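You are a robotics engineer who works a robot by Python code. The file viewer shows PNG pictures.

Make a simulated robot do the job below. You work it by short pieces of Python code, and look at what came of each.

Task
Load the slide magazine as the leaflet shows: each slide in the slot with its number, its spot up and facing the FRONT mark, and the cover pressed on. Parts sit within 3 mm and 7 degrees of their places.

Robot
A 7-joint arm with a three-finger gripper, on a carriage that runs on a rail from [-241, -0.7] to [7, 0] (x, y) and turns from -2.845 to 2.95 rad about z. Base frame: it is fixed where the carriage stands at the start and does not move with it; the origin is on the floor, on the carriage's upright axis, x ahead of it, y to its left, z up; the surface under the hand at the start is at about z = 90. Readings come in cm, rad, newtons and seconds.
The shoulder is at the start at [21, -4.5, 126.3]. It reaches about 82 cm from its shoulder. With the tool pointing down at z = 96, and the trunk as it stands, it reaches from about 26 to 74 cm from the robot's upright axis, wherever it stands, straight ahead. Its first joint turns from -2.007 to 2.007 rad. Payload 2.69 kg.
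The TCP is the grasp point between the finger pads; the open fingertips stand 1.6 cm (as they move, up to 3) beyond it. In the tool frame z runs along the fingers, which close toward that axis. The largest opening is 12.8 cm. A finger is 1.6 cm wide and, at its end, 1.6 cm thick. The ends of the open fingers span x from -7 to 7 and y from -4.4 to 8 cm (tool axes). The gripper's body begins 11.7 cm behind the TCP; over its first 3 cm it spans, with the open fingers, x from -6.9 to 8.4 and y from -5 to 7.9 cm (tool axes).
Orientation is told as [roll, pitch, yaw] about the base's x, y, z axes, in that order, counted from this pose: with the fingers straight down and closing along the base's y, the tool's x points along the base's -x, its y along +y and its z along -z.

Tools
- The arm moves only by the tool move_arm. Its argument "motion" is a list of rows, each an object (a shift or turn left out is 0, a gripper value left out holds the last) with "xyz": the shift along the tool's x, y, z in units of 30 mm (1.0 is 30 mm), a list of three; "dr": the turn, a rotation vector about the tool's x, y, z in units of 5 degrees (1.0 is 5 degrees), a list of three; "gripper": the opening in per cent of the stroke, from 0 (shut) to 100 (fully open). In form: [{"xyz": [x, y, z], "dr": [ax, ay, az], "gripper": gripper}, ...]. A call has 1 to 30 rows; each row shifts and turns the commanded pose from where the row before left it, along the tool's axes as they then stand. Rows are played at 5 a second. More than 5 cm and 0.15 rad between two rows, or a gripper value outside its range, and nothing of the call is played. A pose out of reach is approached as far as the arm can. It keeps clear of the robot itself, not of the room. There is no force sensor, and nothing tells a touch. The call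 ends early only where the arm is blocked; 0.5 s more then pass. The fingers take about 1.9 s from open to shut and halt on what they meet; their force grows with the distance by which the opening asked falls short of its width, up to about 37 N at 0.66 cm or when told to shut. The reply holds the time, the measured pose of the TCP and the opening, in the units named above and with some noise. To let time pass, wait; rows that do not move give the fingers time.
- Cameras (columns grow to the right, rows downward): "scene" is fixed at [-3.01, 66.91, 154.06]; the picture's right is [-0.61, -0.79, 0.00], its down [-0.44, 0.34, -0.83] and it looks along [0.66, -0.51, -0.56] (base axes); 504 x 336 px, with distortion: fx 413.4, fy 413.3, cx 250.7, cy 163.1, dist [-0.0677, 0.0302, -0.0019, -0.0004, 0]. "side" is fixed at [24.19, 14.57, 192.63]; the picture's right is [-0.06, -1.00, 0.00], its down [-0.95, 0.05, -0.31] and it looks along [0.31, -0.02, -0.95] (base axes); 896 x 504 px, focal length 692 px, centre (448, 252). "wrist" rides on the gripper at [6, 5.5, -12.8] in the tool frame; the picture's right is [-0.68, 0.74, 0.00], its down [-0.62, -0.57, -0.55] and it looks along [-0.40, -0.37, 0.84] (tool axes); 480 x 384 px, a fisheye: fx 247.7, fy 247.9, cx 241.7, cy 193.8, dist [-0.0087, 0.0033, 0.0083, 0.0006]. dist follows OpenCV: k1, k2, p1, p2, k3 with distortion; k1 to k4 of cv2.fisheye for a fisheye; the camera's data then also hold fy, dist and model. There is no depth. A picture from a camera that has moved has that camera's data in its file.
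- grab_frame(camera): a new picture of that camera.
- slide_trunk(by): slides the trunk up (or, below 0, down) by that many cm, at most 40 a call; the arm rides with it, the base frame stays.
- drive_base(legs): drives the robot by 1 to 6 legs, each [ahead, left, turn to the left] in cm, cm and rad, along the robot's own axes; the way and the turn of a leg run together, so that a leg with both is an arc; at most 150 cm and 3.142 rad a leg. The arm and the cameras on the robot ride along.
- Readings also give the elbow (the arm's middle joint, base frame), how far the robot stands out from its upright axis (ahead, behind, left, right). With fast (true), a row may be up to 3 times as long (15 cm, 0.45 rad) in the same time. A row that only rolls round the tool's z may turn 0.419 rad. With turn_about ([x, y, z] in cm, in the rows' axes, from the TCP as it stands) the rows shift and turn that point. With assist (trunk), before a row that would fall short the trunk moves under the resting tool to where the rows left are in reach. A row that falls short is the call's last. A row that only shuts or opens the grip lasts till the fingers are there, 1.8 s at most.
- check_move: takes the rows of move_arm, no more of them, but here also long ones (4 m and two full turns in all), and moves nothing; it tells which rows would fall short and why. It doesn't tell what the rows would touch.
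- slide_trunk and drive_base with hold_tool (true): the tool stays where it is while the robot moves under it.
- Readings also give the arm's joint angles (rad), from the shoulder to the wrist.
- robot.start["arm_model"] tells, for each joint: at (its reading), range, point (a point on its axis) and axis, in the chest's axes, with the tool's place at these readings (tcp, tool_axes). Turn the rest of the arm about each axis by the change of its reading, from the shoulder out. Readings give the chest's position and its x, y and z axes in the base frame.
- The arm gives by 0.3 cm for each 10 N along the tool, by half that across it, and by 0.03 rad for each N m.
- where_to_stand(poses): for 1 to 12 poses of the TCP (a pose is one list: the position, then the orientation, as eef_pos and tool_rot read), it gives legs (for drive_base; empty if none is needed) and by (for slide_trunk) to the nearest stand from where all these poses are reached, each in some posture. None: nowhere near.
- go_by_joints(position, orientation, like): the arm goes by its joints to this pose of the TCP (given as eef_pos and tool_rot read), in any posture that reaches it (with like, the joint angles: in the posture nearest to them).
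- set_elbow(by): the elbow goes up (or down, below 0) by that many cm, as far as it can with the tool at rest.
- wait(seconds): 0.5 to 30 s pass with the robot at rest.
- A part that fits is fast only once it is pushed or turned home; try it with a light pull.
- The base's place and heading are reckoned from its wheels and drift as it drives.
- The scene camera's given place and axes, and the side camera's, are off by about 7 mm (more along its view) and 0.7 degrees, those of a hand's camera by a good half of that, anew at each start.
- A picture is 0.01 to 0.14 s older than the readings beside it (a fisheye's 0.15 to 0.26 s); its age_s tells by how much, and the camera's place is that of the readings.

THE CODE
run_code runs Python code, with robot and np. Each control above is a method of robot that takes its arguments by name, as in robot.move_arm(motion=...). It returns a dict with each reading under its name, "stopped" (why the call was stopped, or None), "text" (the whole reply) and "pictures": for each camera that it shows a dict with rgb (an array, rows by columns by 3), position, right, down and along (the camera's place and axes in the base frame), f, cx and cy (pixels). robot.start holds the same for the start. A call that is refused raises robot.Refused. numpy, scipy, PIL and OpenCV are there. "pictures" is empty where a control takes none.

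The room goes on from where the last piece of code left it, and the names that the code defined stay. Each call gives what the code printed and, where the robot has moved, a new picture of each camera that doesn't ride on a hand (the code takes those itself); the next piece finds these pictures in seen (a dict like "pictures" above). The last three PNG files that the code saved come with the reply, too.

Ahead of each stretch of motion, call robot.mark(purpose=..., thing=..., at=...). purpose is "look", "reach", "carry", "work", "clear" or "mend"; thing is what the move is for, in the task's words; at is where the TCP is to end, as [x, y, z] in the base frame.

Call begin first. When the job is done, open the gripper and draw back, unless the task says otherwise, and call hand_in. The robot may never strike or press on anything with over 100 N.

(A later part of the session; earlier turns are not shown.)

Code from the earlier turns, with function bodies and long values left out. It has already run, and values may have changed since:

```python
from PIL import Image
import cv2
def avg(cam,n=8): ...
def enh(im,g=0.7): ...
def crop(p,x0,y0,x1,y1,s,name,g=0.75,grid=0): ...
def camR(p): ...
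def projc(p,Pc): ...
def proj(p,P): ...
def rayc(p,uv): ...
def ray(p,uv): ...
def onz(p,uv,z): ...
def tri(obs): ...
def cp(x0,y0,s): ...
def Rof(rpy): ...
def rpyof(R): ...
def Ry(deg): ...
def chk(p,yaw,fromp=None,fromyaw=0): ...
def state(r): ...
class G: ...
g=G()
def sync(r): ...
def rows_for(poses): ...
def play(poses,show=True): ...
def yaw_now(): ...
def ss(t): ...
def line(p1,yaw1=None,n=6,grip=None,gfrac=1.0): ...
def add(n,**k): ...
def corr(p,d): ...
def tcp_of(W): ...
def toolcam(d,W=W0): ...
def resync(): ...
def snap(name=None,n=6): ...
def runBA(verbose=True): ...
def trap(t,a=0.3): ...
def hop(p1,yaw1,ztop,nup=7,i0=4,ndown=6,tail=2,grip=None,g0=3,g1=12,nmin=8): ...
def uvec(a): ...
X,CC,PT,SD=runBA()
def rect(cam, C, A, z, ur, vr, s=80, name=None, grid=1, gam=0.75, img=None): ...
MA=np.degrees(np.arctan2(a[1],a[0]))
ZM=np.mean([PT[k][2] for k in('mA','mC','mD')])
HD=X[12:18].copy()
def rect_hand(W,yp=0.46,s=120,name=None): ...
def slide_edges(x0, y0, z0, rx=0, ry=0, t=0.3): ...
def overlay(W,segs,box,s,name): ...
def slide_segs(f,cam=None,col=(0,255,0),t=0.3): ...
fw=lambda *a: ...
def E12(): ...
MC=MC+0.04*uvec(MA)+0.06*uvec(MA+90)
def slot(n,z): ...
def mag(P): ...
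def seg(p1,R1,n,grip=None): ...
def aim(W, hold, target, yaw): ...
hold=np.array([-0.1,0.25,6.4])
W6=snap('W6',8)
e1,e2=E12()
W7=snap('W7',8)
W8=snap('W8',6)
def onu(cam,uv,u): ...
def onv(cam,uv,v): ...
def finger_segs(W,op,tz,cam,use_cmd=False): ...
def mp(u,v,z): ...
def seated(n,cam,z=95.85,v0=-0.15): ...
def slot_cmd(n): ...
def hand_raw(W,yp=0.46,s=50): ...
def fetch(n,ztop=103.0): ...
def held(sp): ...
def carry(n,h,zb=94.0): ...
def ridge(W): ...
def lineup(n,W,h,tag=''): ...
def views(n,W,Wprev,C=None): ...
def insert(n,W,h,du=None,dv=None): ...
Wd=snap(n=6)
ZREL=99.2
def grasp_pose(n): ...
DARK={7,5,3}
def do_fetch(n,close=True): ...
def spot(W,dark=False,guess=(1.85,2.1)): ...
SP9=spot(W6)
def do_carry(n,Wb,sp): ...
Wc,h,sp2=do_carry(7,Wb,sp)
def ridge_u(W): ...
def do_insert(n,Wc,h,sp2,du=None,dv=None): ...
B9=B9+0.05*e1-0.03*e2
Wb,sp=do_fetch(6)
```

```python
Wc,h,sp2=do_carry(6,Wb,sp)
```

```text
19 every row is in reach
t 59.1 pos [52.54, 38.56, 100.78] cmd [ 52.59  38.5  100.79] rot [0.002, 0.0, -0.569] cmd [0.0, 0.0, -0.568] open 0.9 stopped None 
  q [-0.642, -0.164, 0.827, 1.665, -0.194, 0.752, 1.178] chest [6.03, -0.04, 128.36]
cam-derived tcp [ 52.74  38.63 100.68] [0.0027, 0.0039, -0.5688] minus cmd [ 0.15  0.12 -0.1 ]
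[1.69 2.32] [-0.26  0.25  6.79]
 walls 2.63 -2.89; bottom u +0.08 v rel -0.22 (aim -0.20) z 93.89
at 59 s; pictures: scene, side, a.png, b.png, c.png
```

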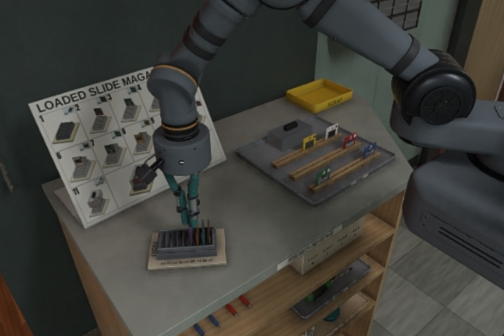

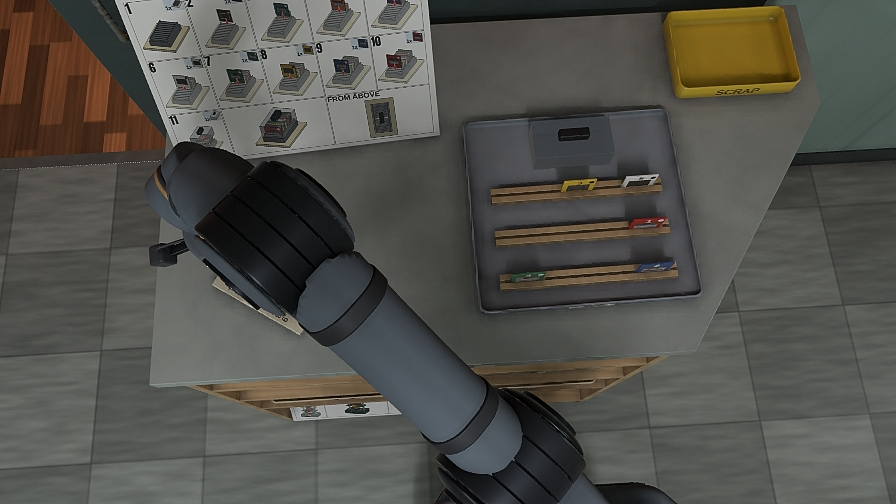

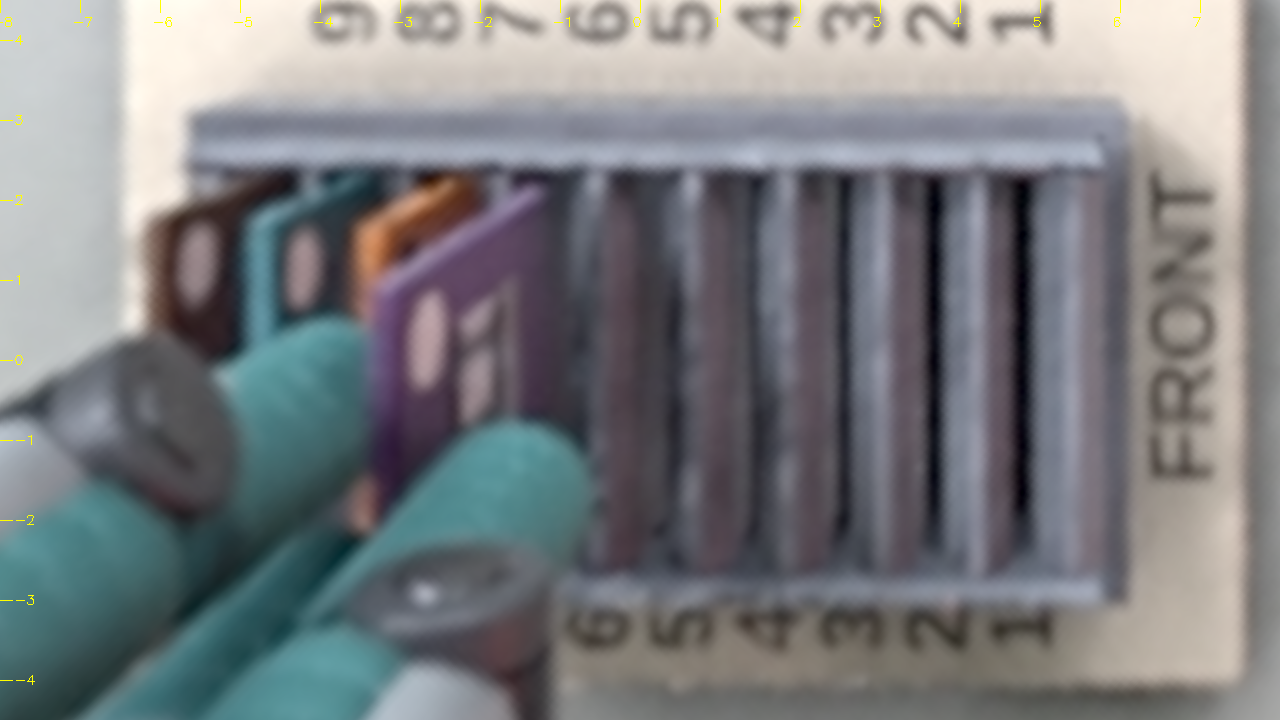

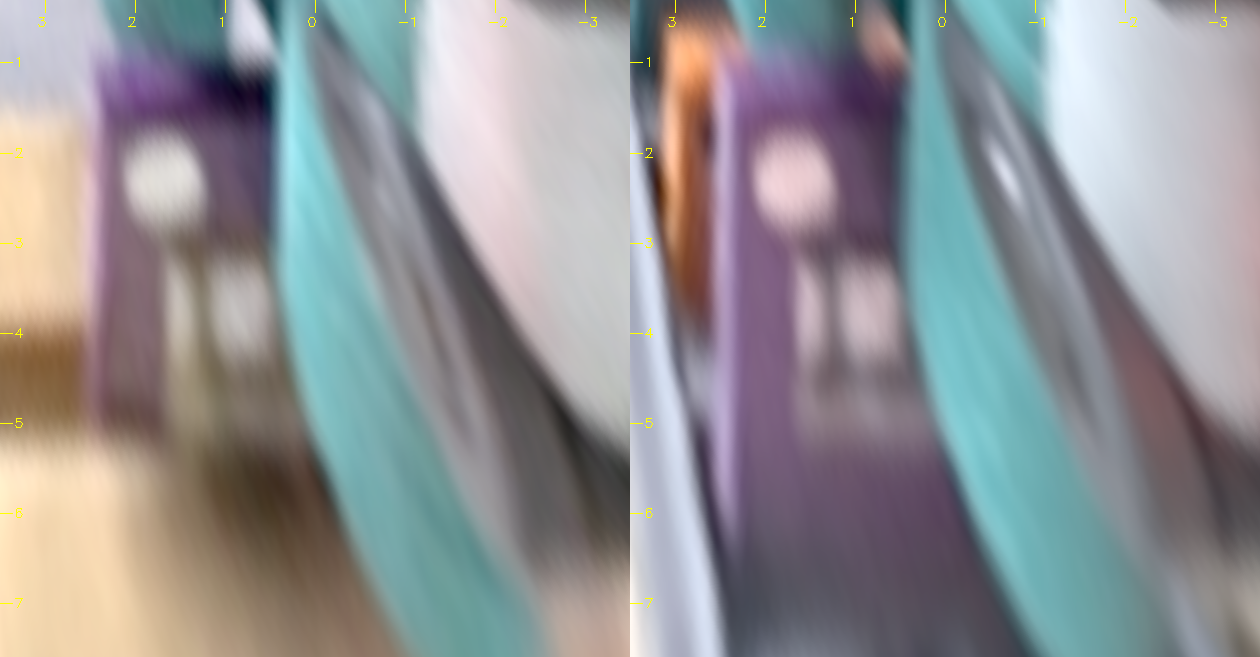

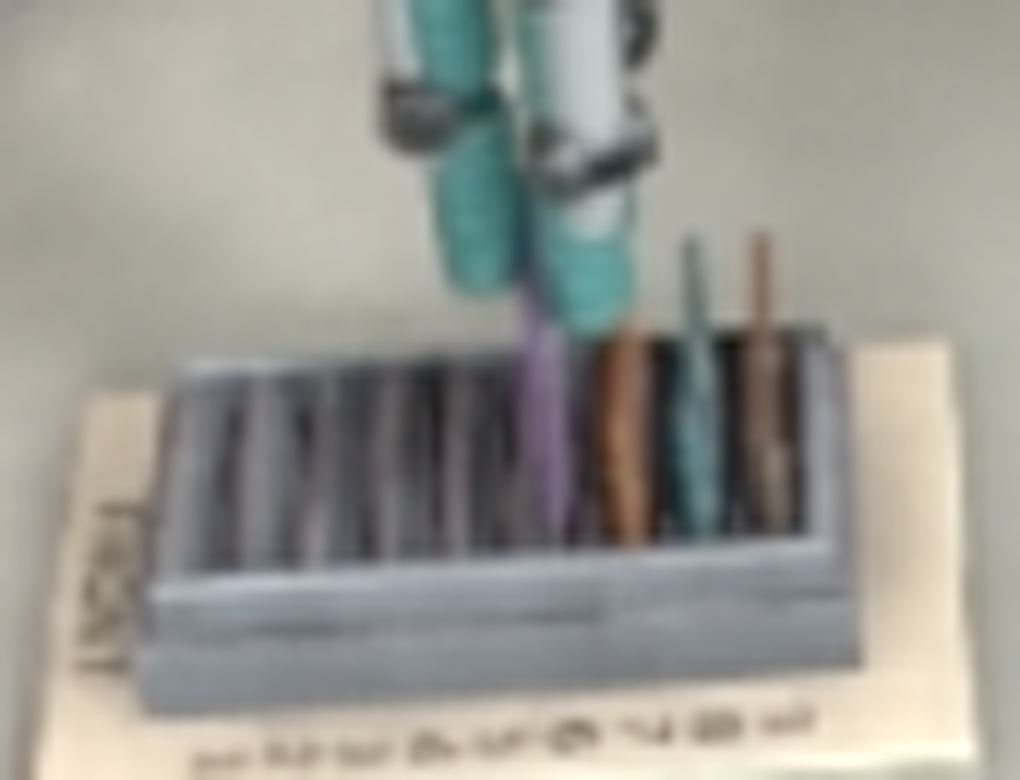

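```python
We=do_insert(6,Wc,h,sp2,du=0.0,dv=0.02)
```

```text
correction u,v 0.0 0.02
t 60.6 pos [52.53, 38.66, 98.97] cmd [52.57 38.51 99.2 ] rot [0.001, -0.001, -0.571] cmd [0.0, 0.0, -0.568] open 0.9 stopped None 
  q [-0.642, -0.162, 0.867, 1.665, -0.182, 0.705, 1.192] chest [6.03, -0.04, 128.36]
cam-derived tcp [52.58 38.75 99.05] [0.0011, 0.0014, -0.5698] minus cmd [ 0.01  0.23 -0.15]
spot shift [ 0.   -0.01]
 walls 2.76 -2.71; bottom u +0.09 v rel -0.20 (aim -0.20) z 92.25
t 61.4 pos [52.65, 38.61, 99.19] cmd [52.57 38.51 99.2 ] rot [0.001, -0.001, -0.571] cmd [0.0, 0.0, -0.568] open 1.6 stopped None 
  q [-0.642, -0.162, 0.866, 1.665, -0.182, 0.707, 1.192] chest [6.01, -0.05, 128.36]
cam-derived tcp [52.55 38.62 99.18] [0.0004, 0.0029, -0.5704] minus cmd [-0.02  0.11 -0.02]
at 61 s; pictures: scene, side, a.png, b.png
```

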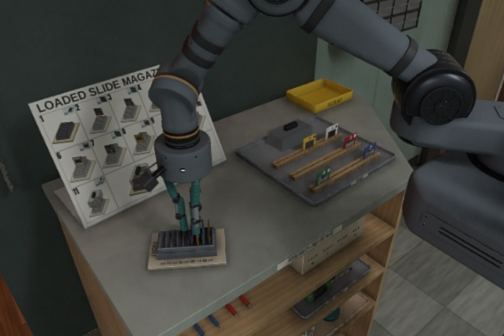

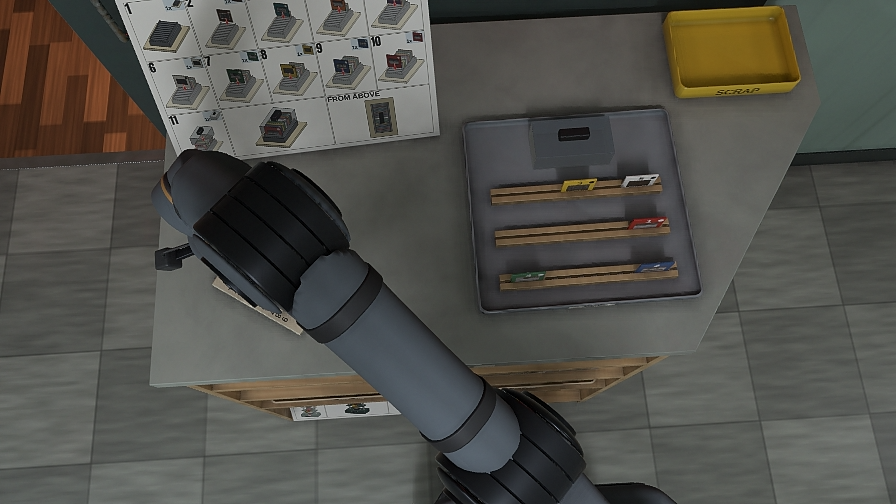

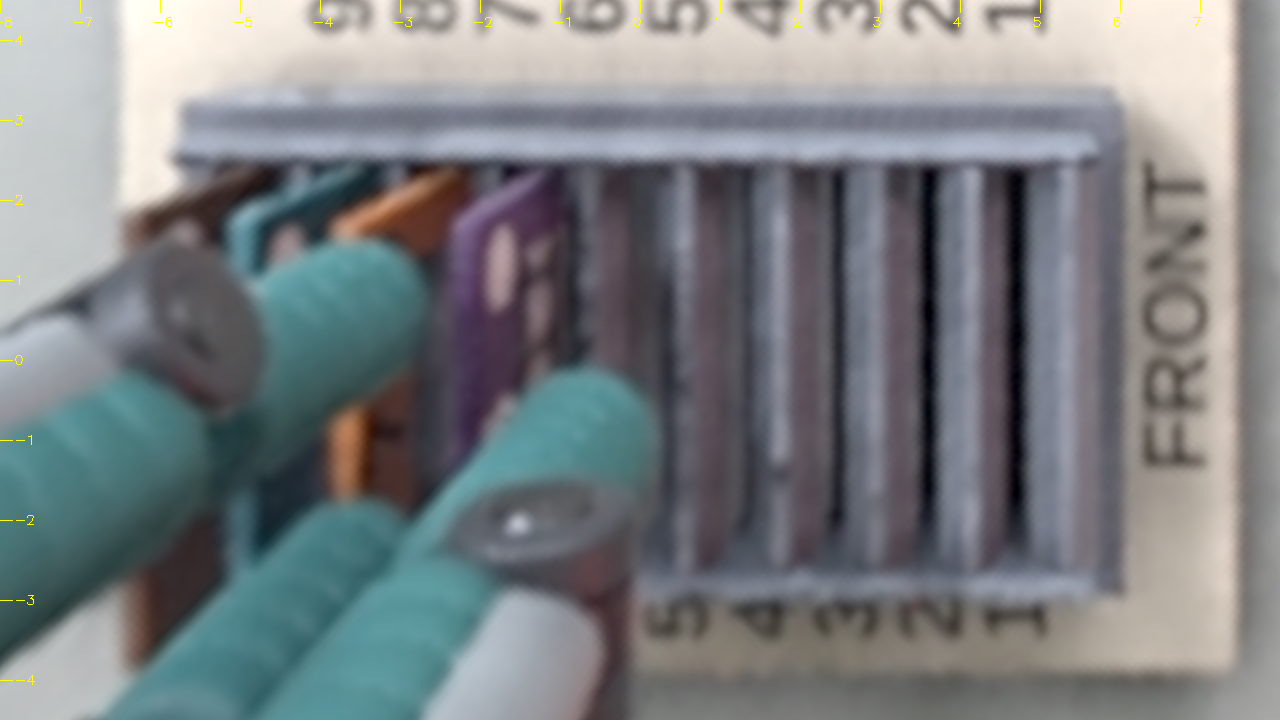

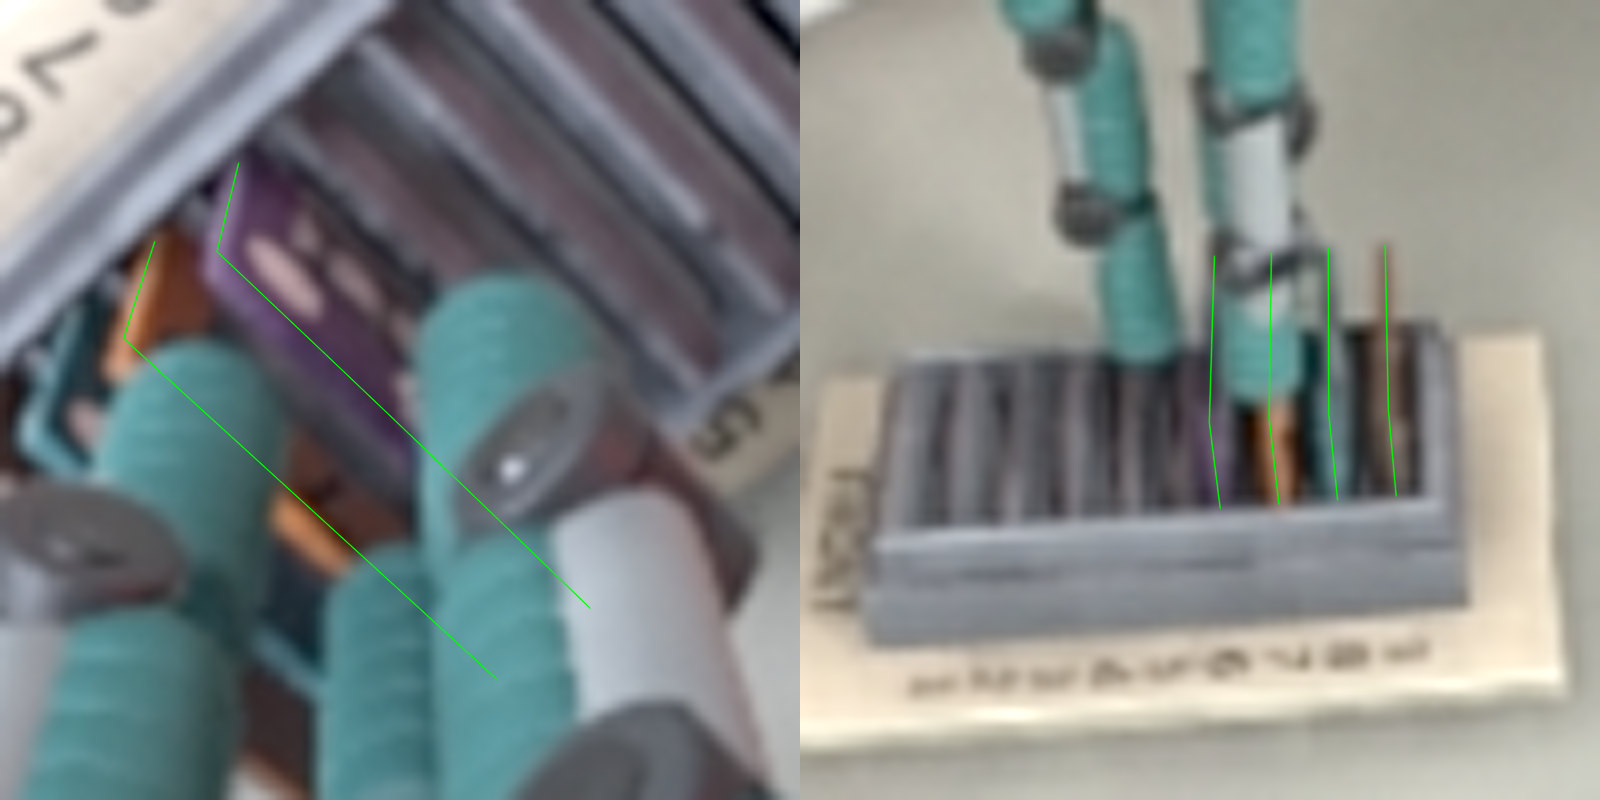

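```python
ZREL=99.28
Wb,sp=do_fetch(5)
```

```text
27 every row is in reach
t 67.1 pos [65.66, -17.06, 97.08] cmd [ 65.67 -17.21  97.12] rot [0.003, -0.005, 1.589] cmd [0.0, 0.0, 1.591] open 3.09 stopped None 
  q [0.482, -0.237, 0.935, 1.621, -0.169, 0.681, -2.016] chest [6.03, -0.05, 128.36]
cam-derived tcp [ 65.57 -17.3   97.09] [0.0016, -0.0031, 1.5904] minus cmd [-0.1  -0.08 -0.03]
spot before closing [1.83 2.43]
t 68.3 pos [65.66, -17.06, 97.1] cmd [ 65.67 -17.21  97.12] rot [0.003, -0.005, 1.589] cmd [0.0, 0.0, 1.591] open 0.86 stopped None 
  q [0.482, -0.237, 0.935, 1.621, -0.169, 0.681, -2.014] chest [6.03, -0.04, 128.36]
cam-derived tcp [ 65.58 -17.3   97.1 ] [0.0011, -0.003, 1.5903] minus cmd [-0.09 -0.09 -0.02]
spot held [1.82 2.26] [-0.13  0.25  6.73]
at 68 s; pictures: scene, side, a.png, b.png
```

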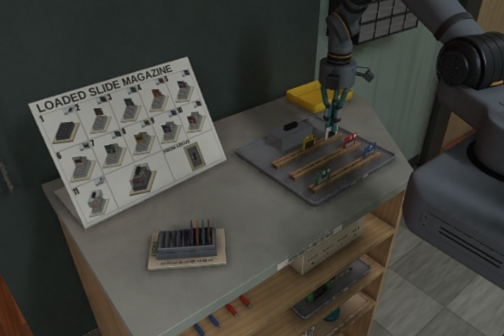

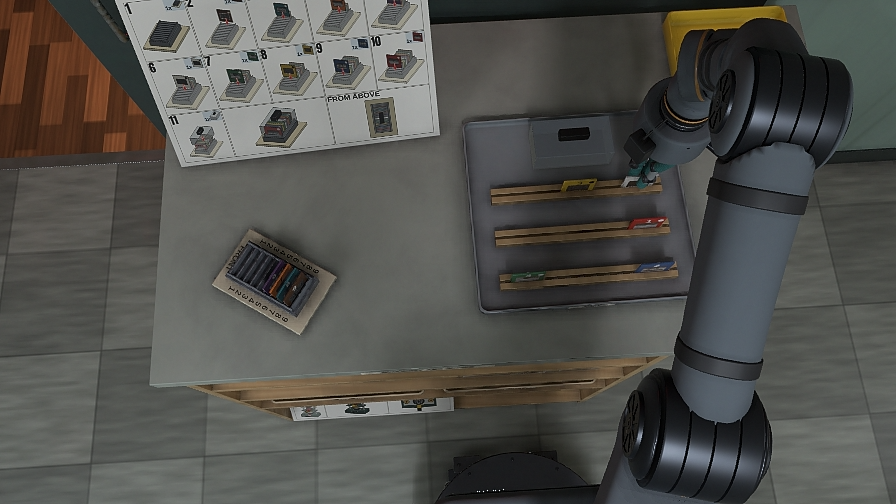

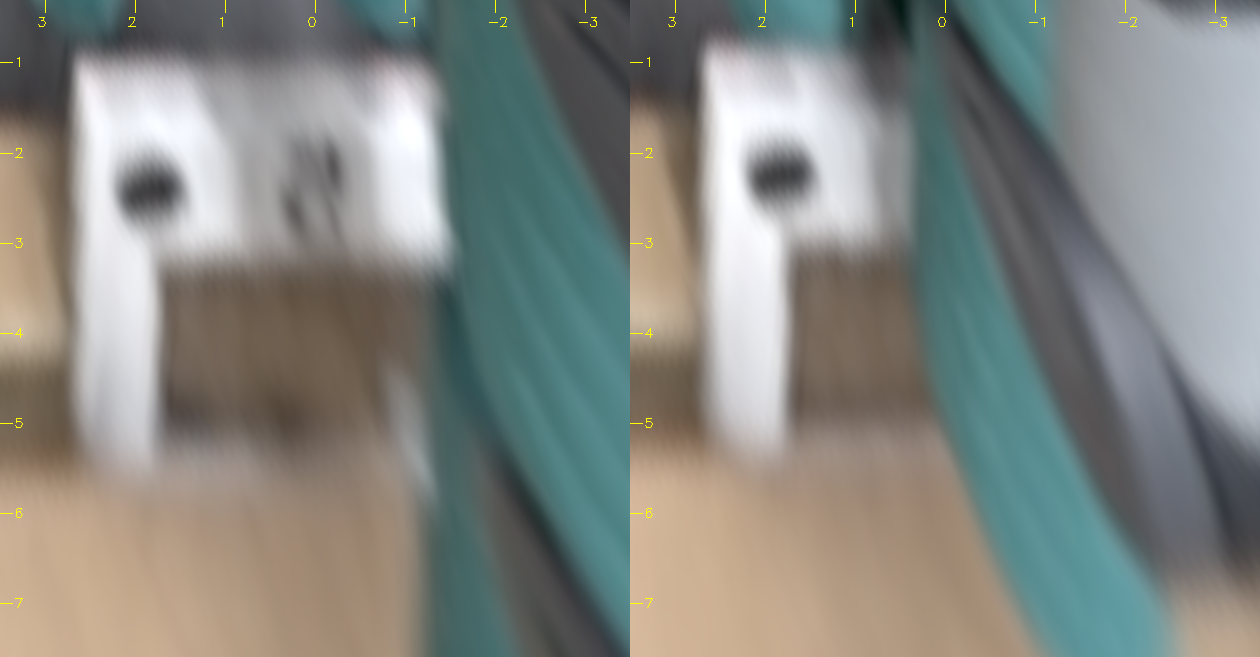

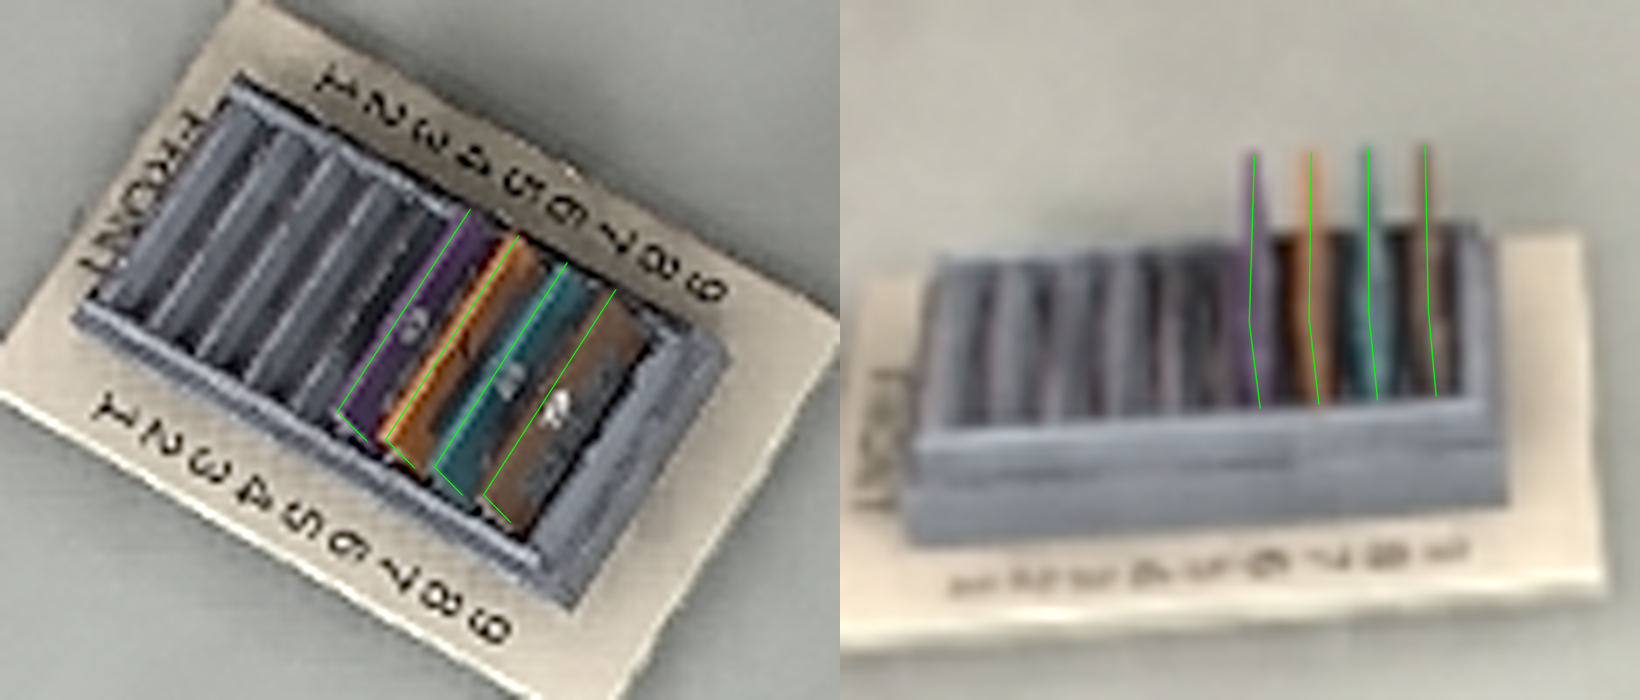

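```python
Wc,h,sp2=do_carry(5,Wb,sp)
```

```text
28 every row is in reach
t 74.2 pos [53.46, 39.47, 100.7] cmd [ 53.35  39.44 100.73] rot [0.002, 0.002, -0.563] cmd [0.0, 0.0, -0.568] open 0.86 stopped None 
  q [-0.641, -0.169, 0.862, 1.588, -0.208, 0.803, 1.164] chest [6.03, -0.04, 128.36]
cam-derived tcp [ 53.37  39.62 100.63] [0.0008, 0.002, -0.5633] minus cmd [ 0.02  0.18 -0.1 ]
[1.82 2.23] [-0.14  0.25  6.7 ]
 walls 2.75 -2.72; bottom u +0.05 v rel -0.25 (aim -0.20) z 93.93
at 74 s; pictures: scene, side, a.png, b.png, c.png
```

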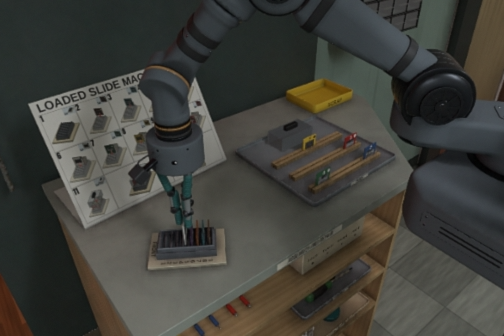

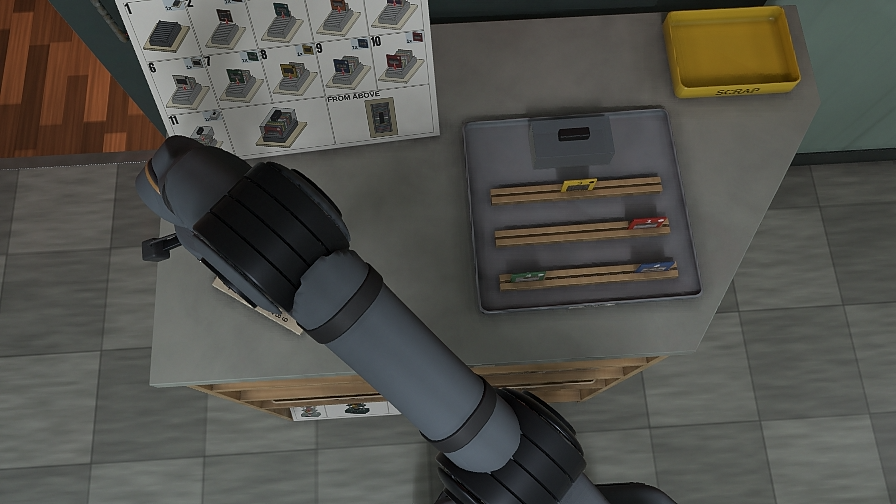

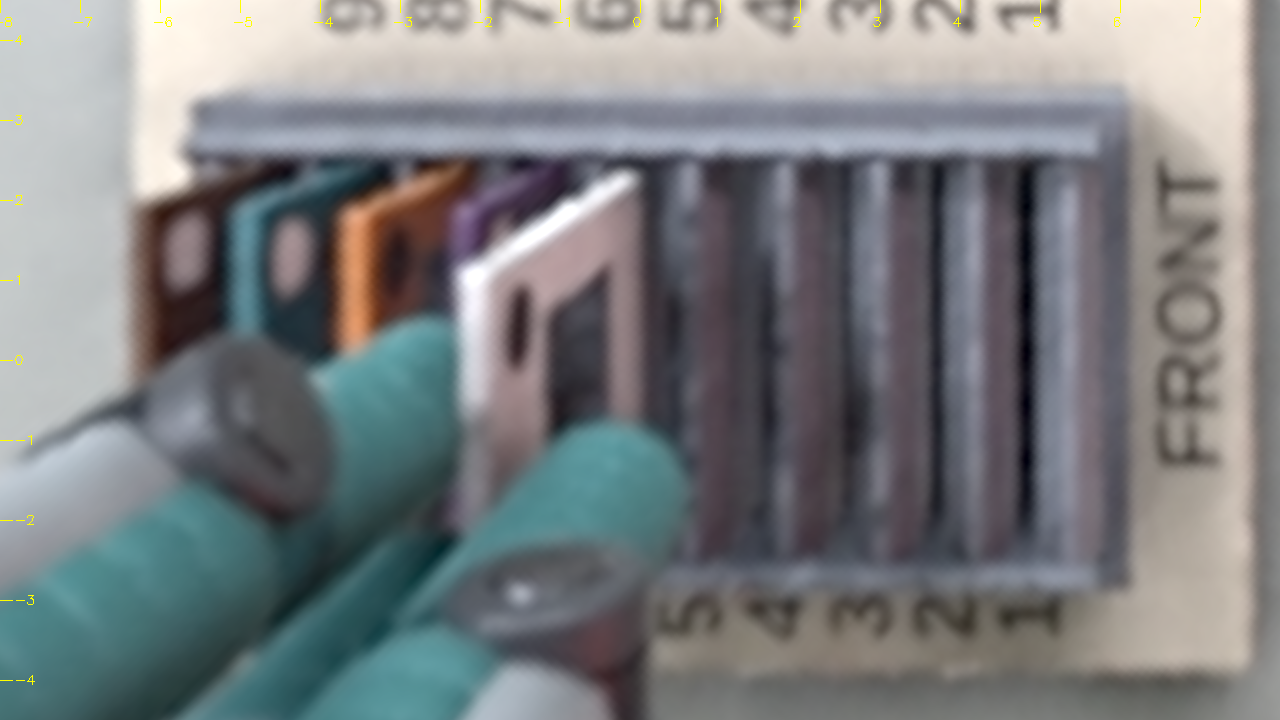

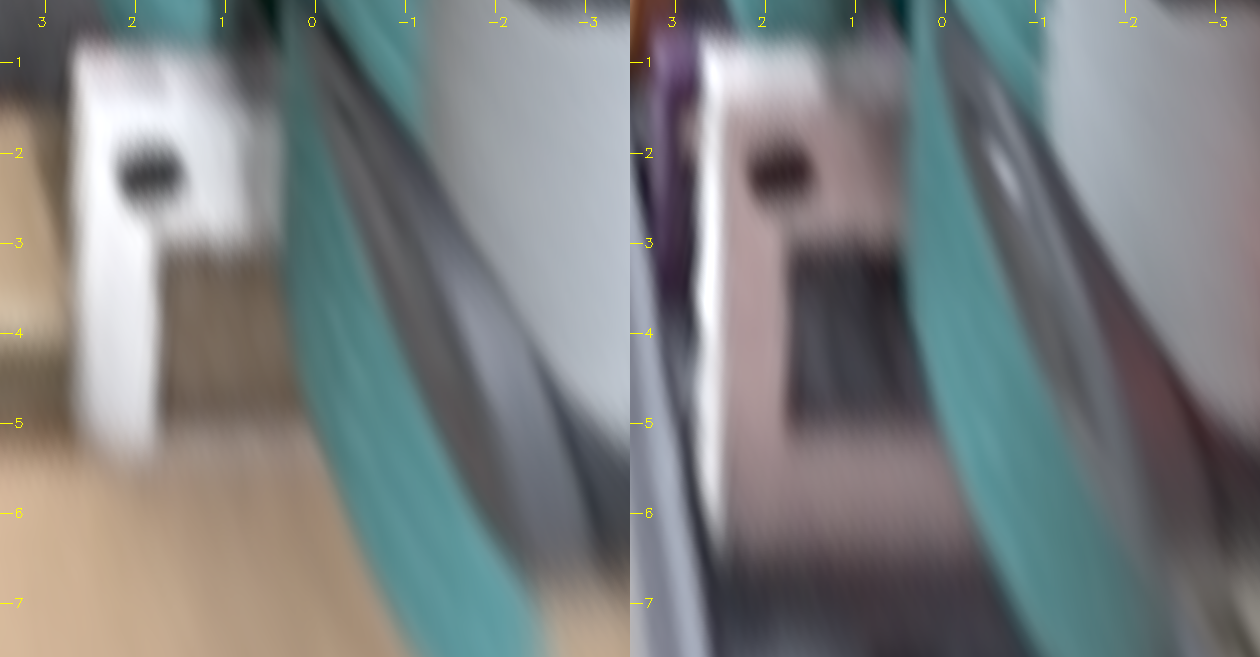

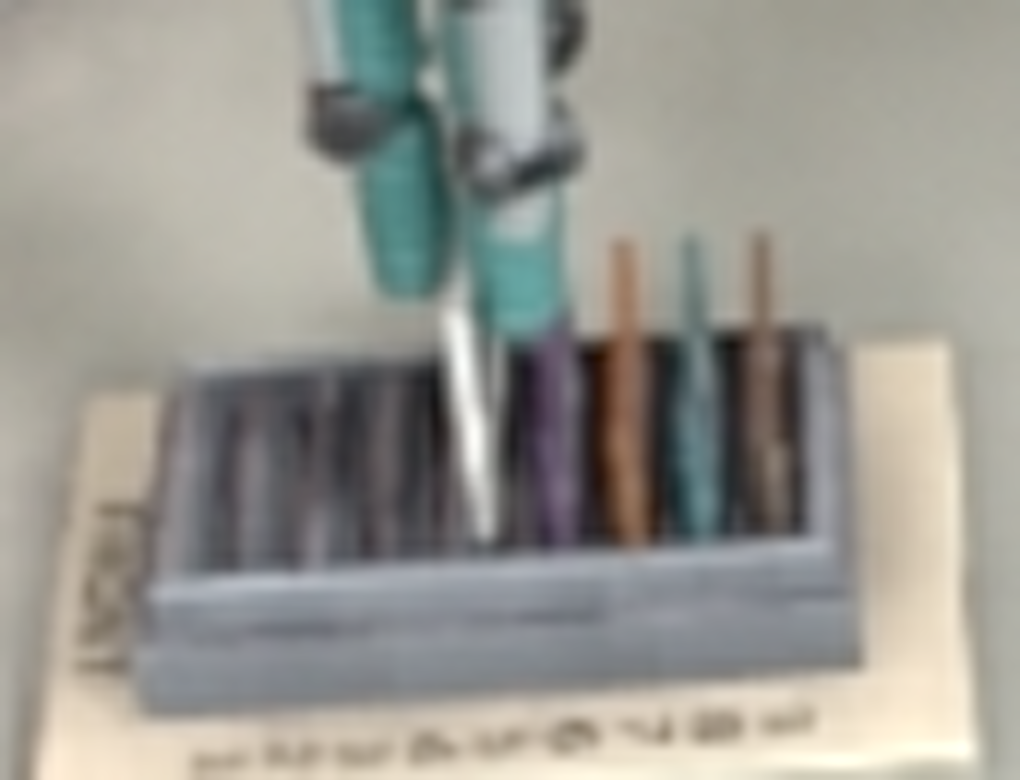

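```python
We=do_insert(5,Wc,h,sp2,du=0.01,dv=0.04)
```

```text
correction u,v 0.01 0.04
t 75.6 pos [53.36, 39.51, 99.12] cmd [53.32 39.47 99.28] rot [0.002, 0.0, -0.563] cmd [0.0, 0.0, -0.568] open 0.86 stopped None 
  q [-0.642, -0.169, 0.897, 1.59, -0.199, 0.761, 1.178] chest [6.04, -0.05, 128.35]
cam-derived tcp [53.43 39.68 99.27] [0.0025, 0.0017, -0.5622] minus cmd [ 0.11  0.21 -0.01]
spot shift [-0.    0.01]
 walls 2.67 -2.81; bottom u +0.15 v rel -0.19 (aim -0.20) z 92.57
t 76.4 pos [53.36, 39.52, 99.12] cmd [53.32 39.47 99.28] rot [0.002, 0.0, -0.563] cmd [0.0, 0.0, -0.568] open 1.59 stopped None 
  q [-0.642, -0.169, 0.897, 1.588, -0.199, 0.761, 1.178] chest [6.03, -0.05, 128.36]
cam-derived tcp [53.43 39.68 99.27] [0.0023, 0.0017, -0.5621] minus cmd [ 0.11  0.21 -0.01]
at 77 s; pictures: scene, side, a.png, b.png
```

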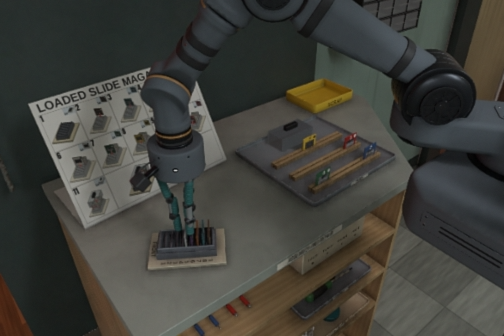

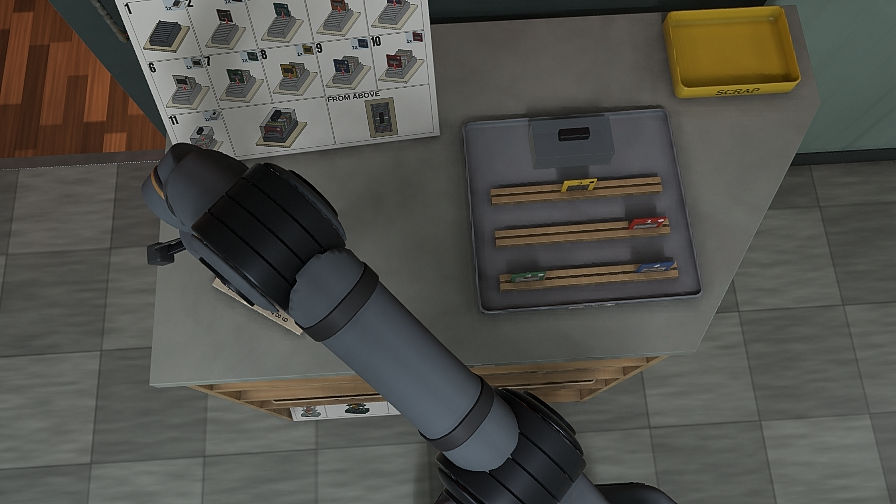

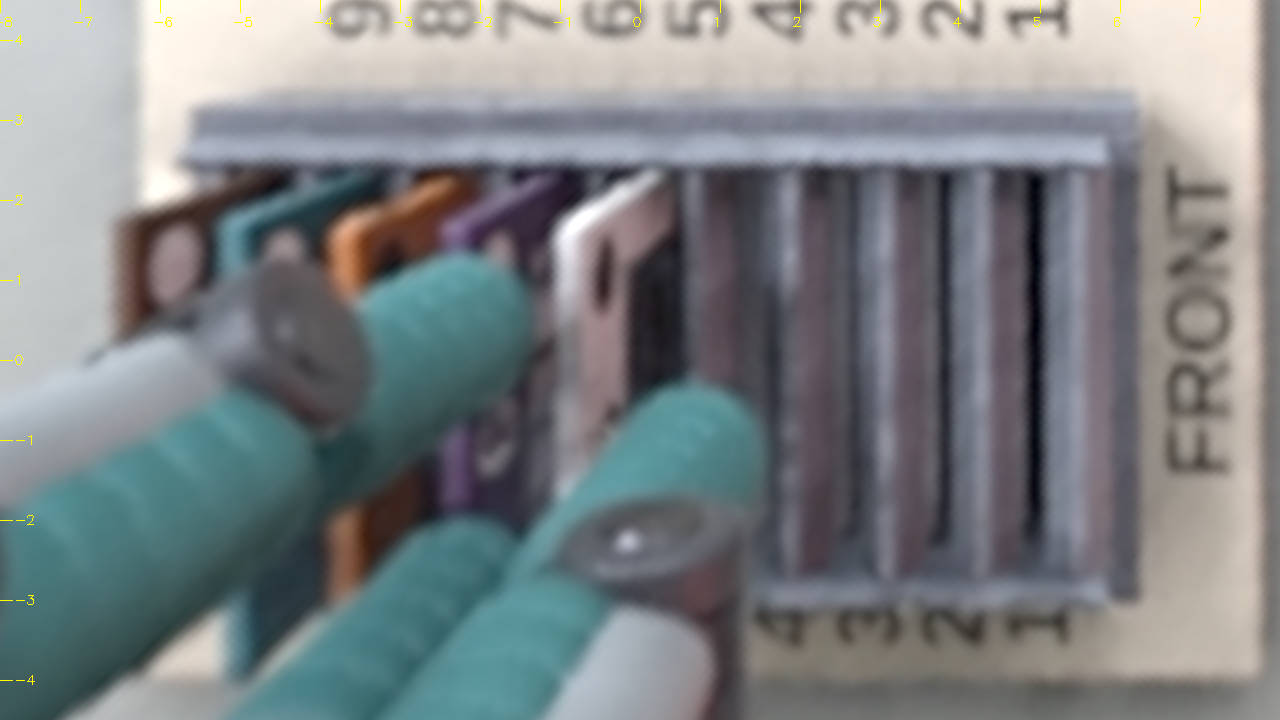

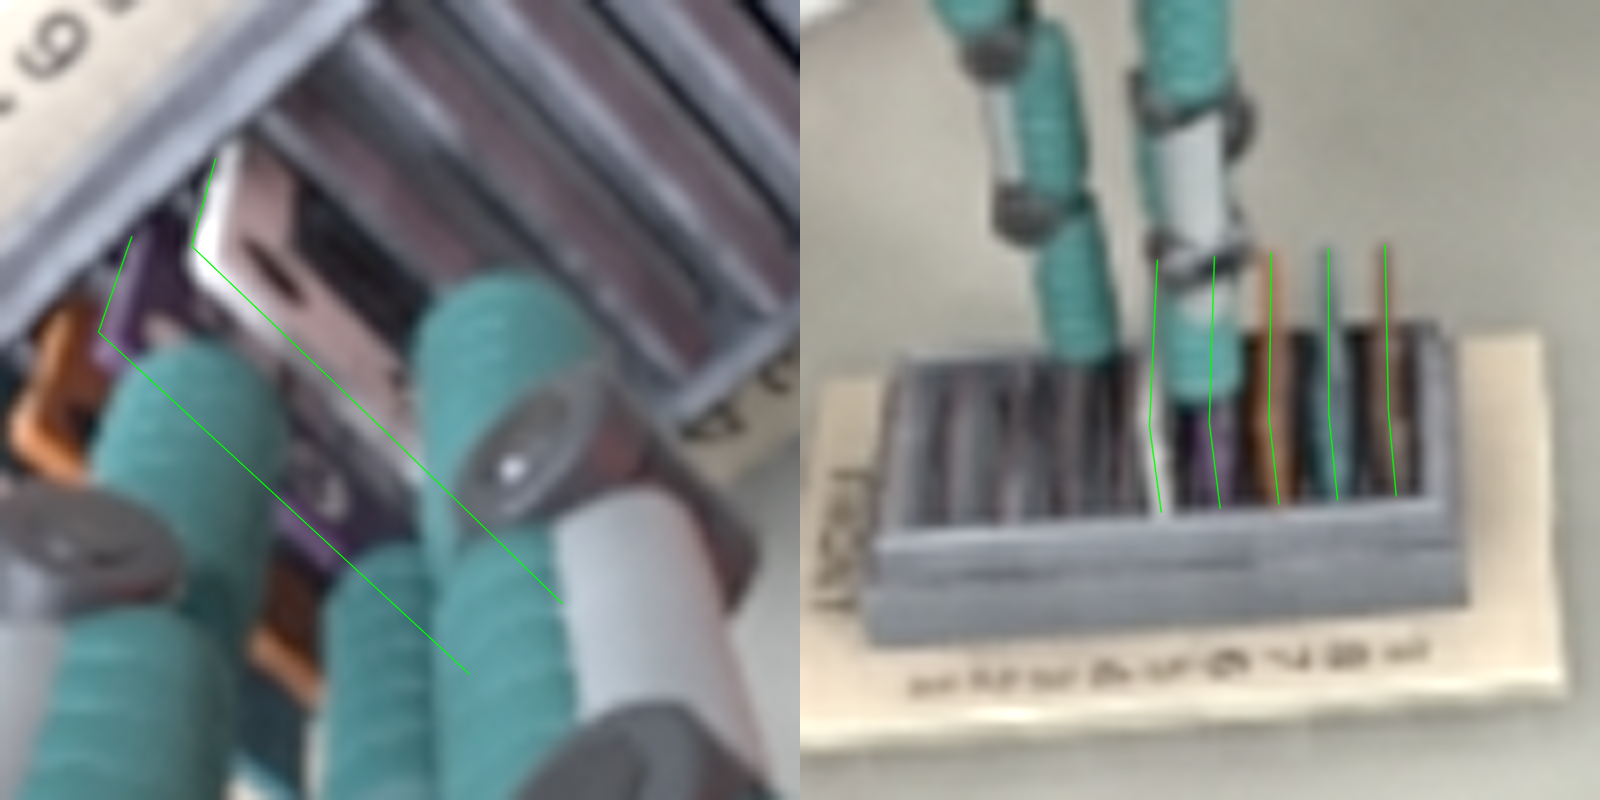

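```python
B9=B9+0.02*e2
Wb,sp=do_fetch(4)
```

```text
27 every row is in reach
t 82.4 pos [51.26, 1.52, 97.19] cmd [51.28  1.51 97.12] rot [0.003, 0.001, 1.587] cmd [0.0, 0.0, 1.591] open 3.02 stopped None 
  q [0.379, -0.672, 0.688, 2.388, -0.016, 0.082, -1.321] chest [6.04, -0.03, 128.0]
cam-derived tcp [51.33  1.46 97.1 ] [0.0069, 0.0029, 1.5898] minus cmd [ 0.05 -0.05 -0.02]
spot before closing [1.86 2.44]
t 83.3 pos [51.27, 1.57, 97.21] cmd [51.28  1.51 97.12] rot [0.005, 0.001, 1.587] cmd [0.0, 0.0, 1.591] open 0.9 stopped None 
  q [0.38, -0.674, 0.686, 2.388, -0.002, 0.084, -1.335] chest [6.09, -0.03, 128.11]
cam-derived tcp [51.34  1.51 97.11] [0.0075, 0.0026, 1.5904] minus cmd [ 0.06  0.   -0.01]
spot held [1.89 2.29] [-0.07  0.25  6.76]
at 83 s; pictures: scene, side, a.png, b.png
```

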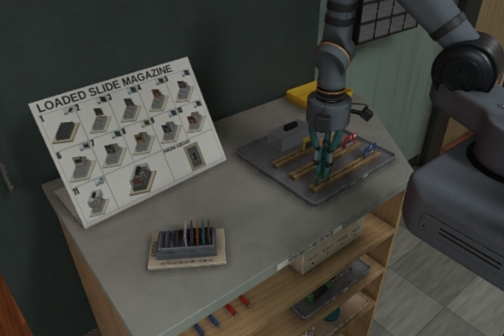

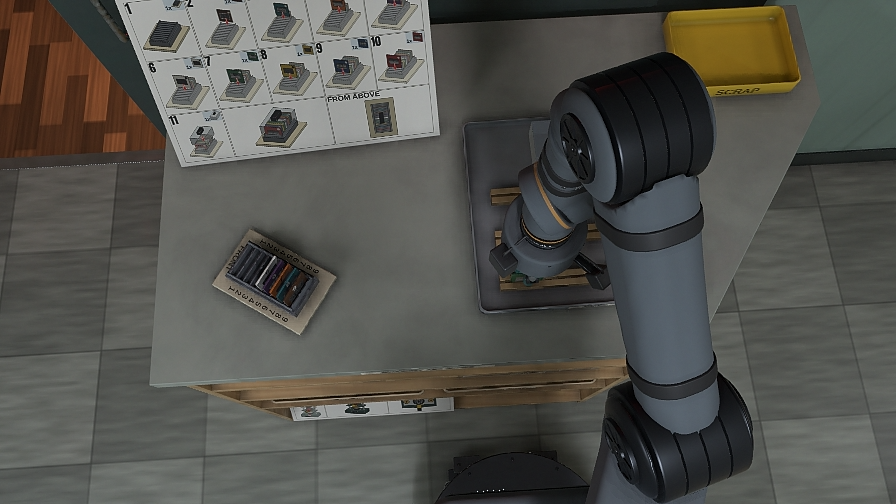

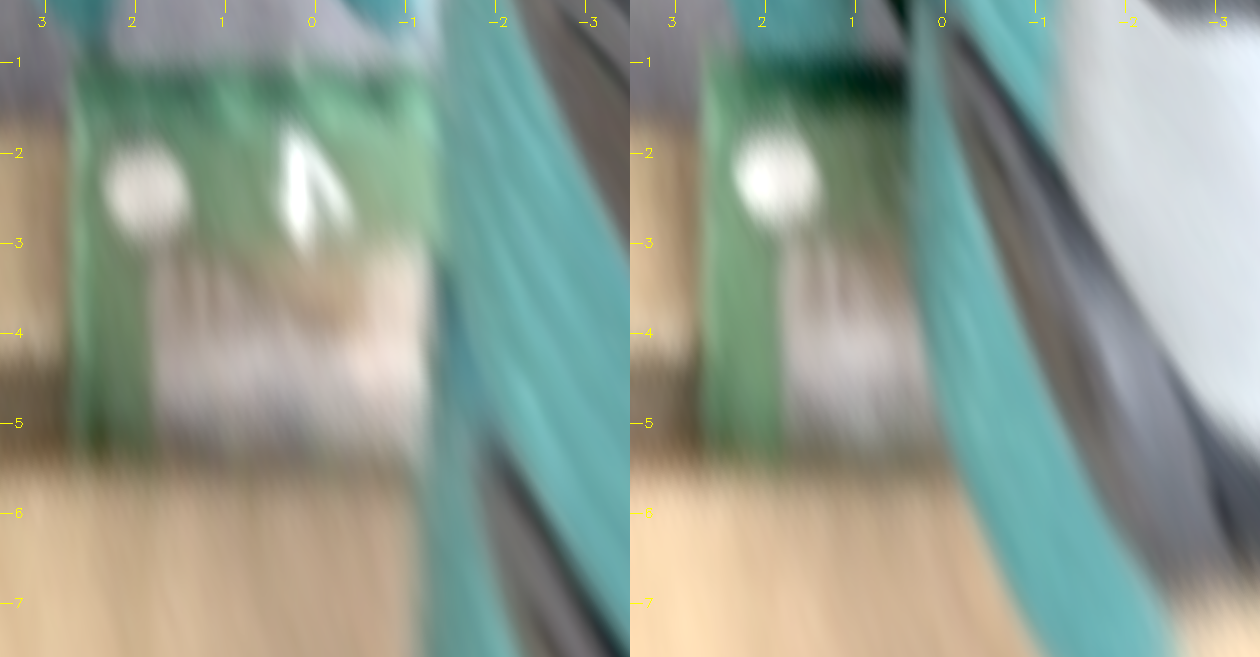

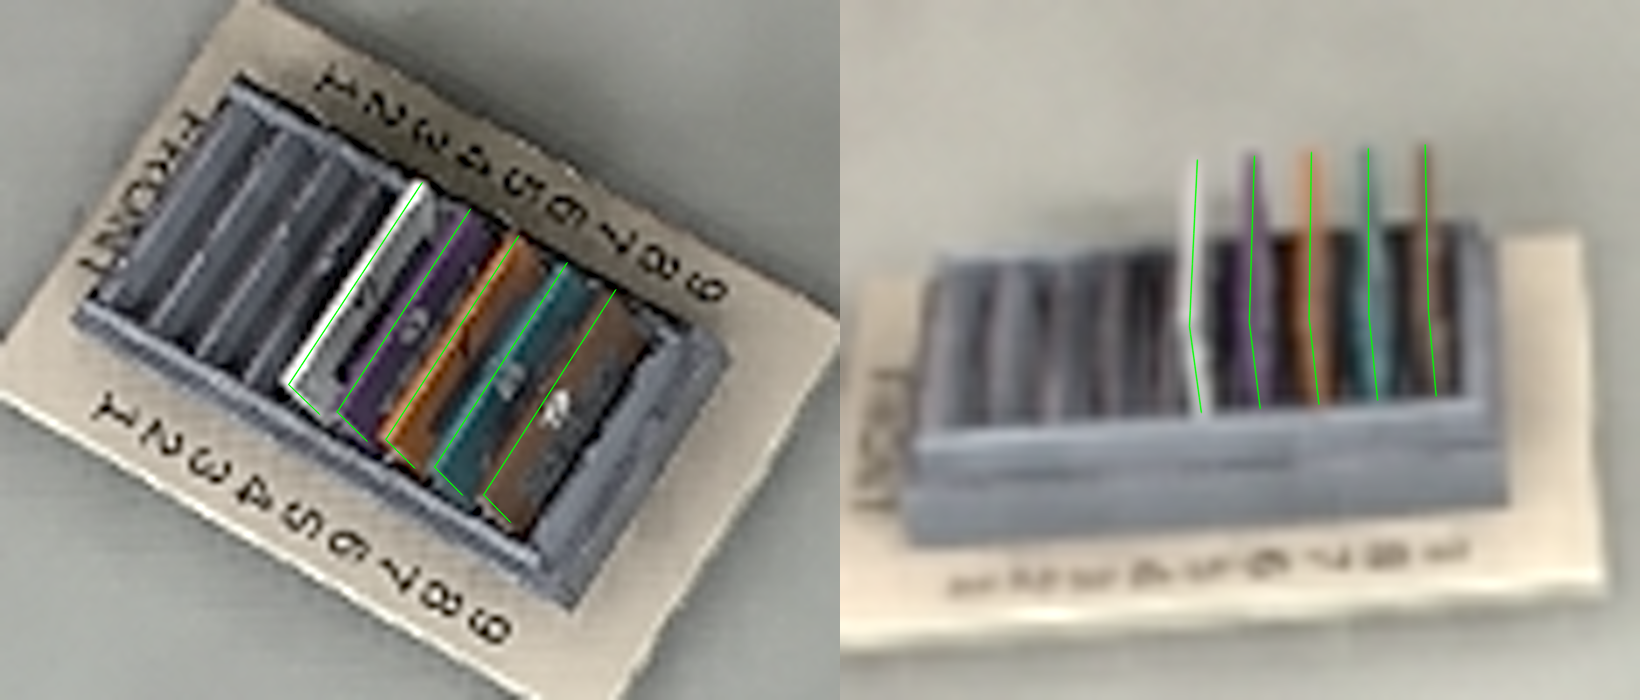

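```python
Wc,h,sp2=do_carry(4,Wb,sp)
```

```text
28 every row is in reach
t 89.3 pos [54.14, 40.58, 100.62] cmd [ 54.03  40.43 100.76] rot [0.003, 0.0, -0.562] cmd [0.0, 0.0, -0.568] open 0.9 stopped None 
  q [-0.508, -0.351, 0.908, 1.477, -0.23, 0.878, 1.194] chest [5.93, -0.03, 128.36]
cam-derived tcp [ 54.16  40.62 100.77] [0.0046, 0.0012, -0.5642] minus cmd [0.13 0.19 0.  ]
[1.87 2.28] [-0.08  0.25  6.75]
 walls 2.65 -2.90; bottom u +0.14 v rel -0.20 (aim -0.20) z 94.02
at 89 s; pictures: scene, side, a.png, b.png, c.png
```

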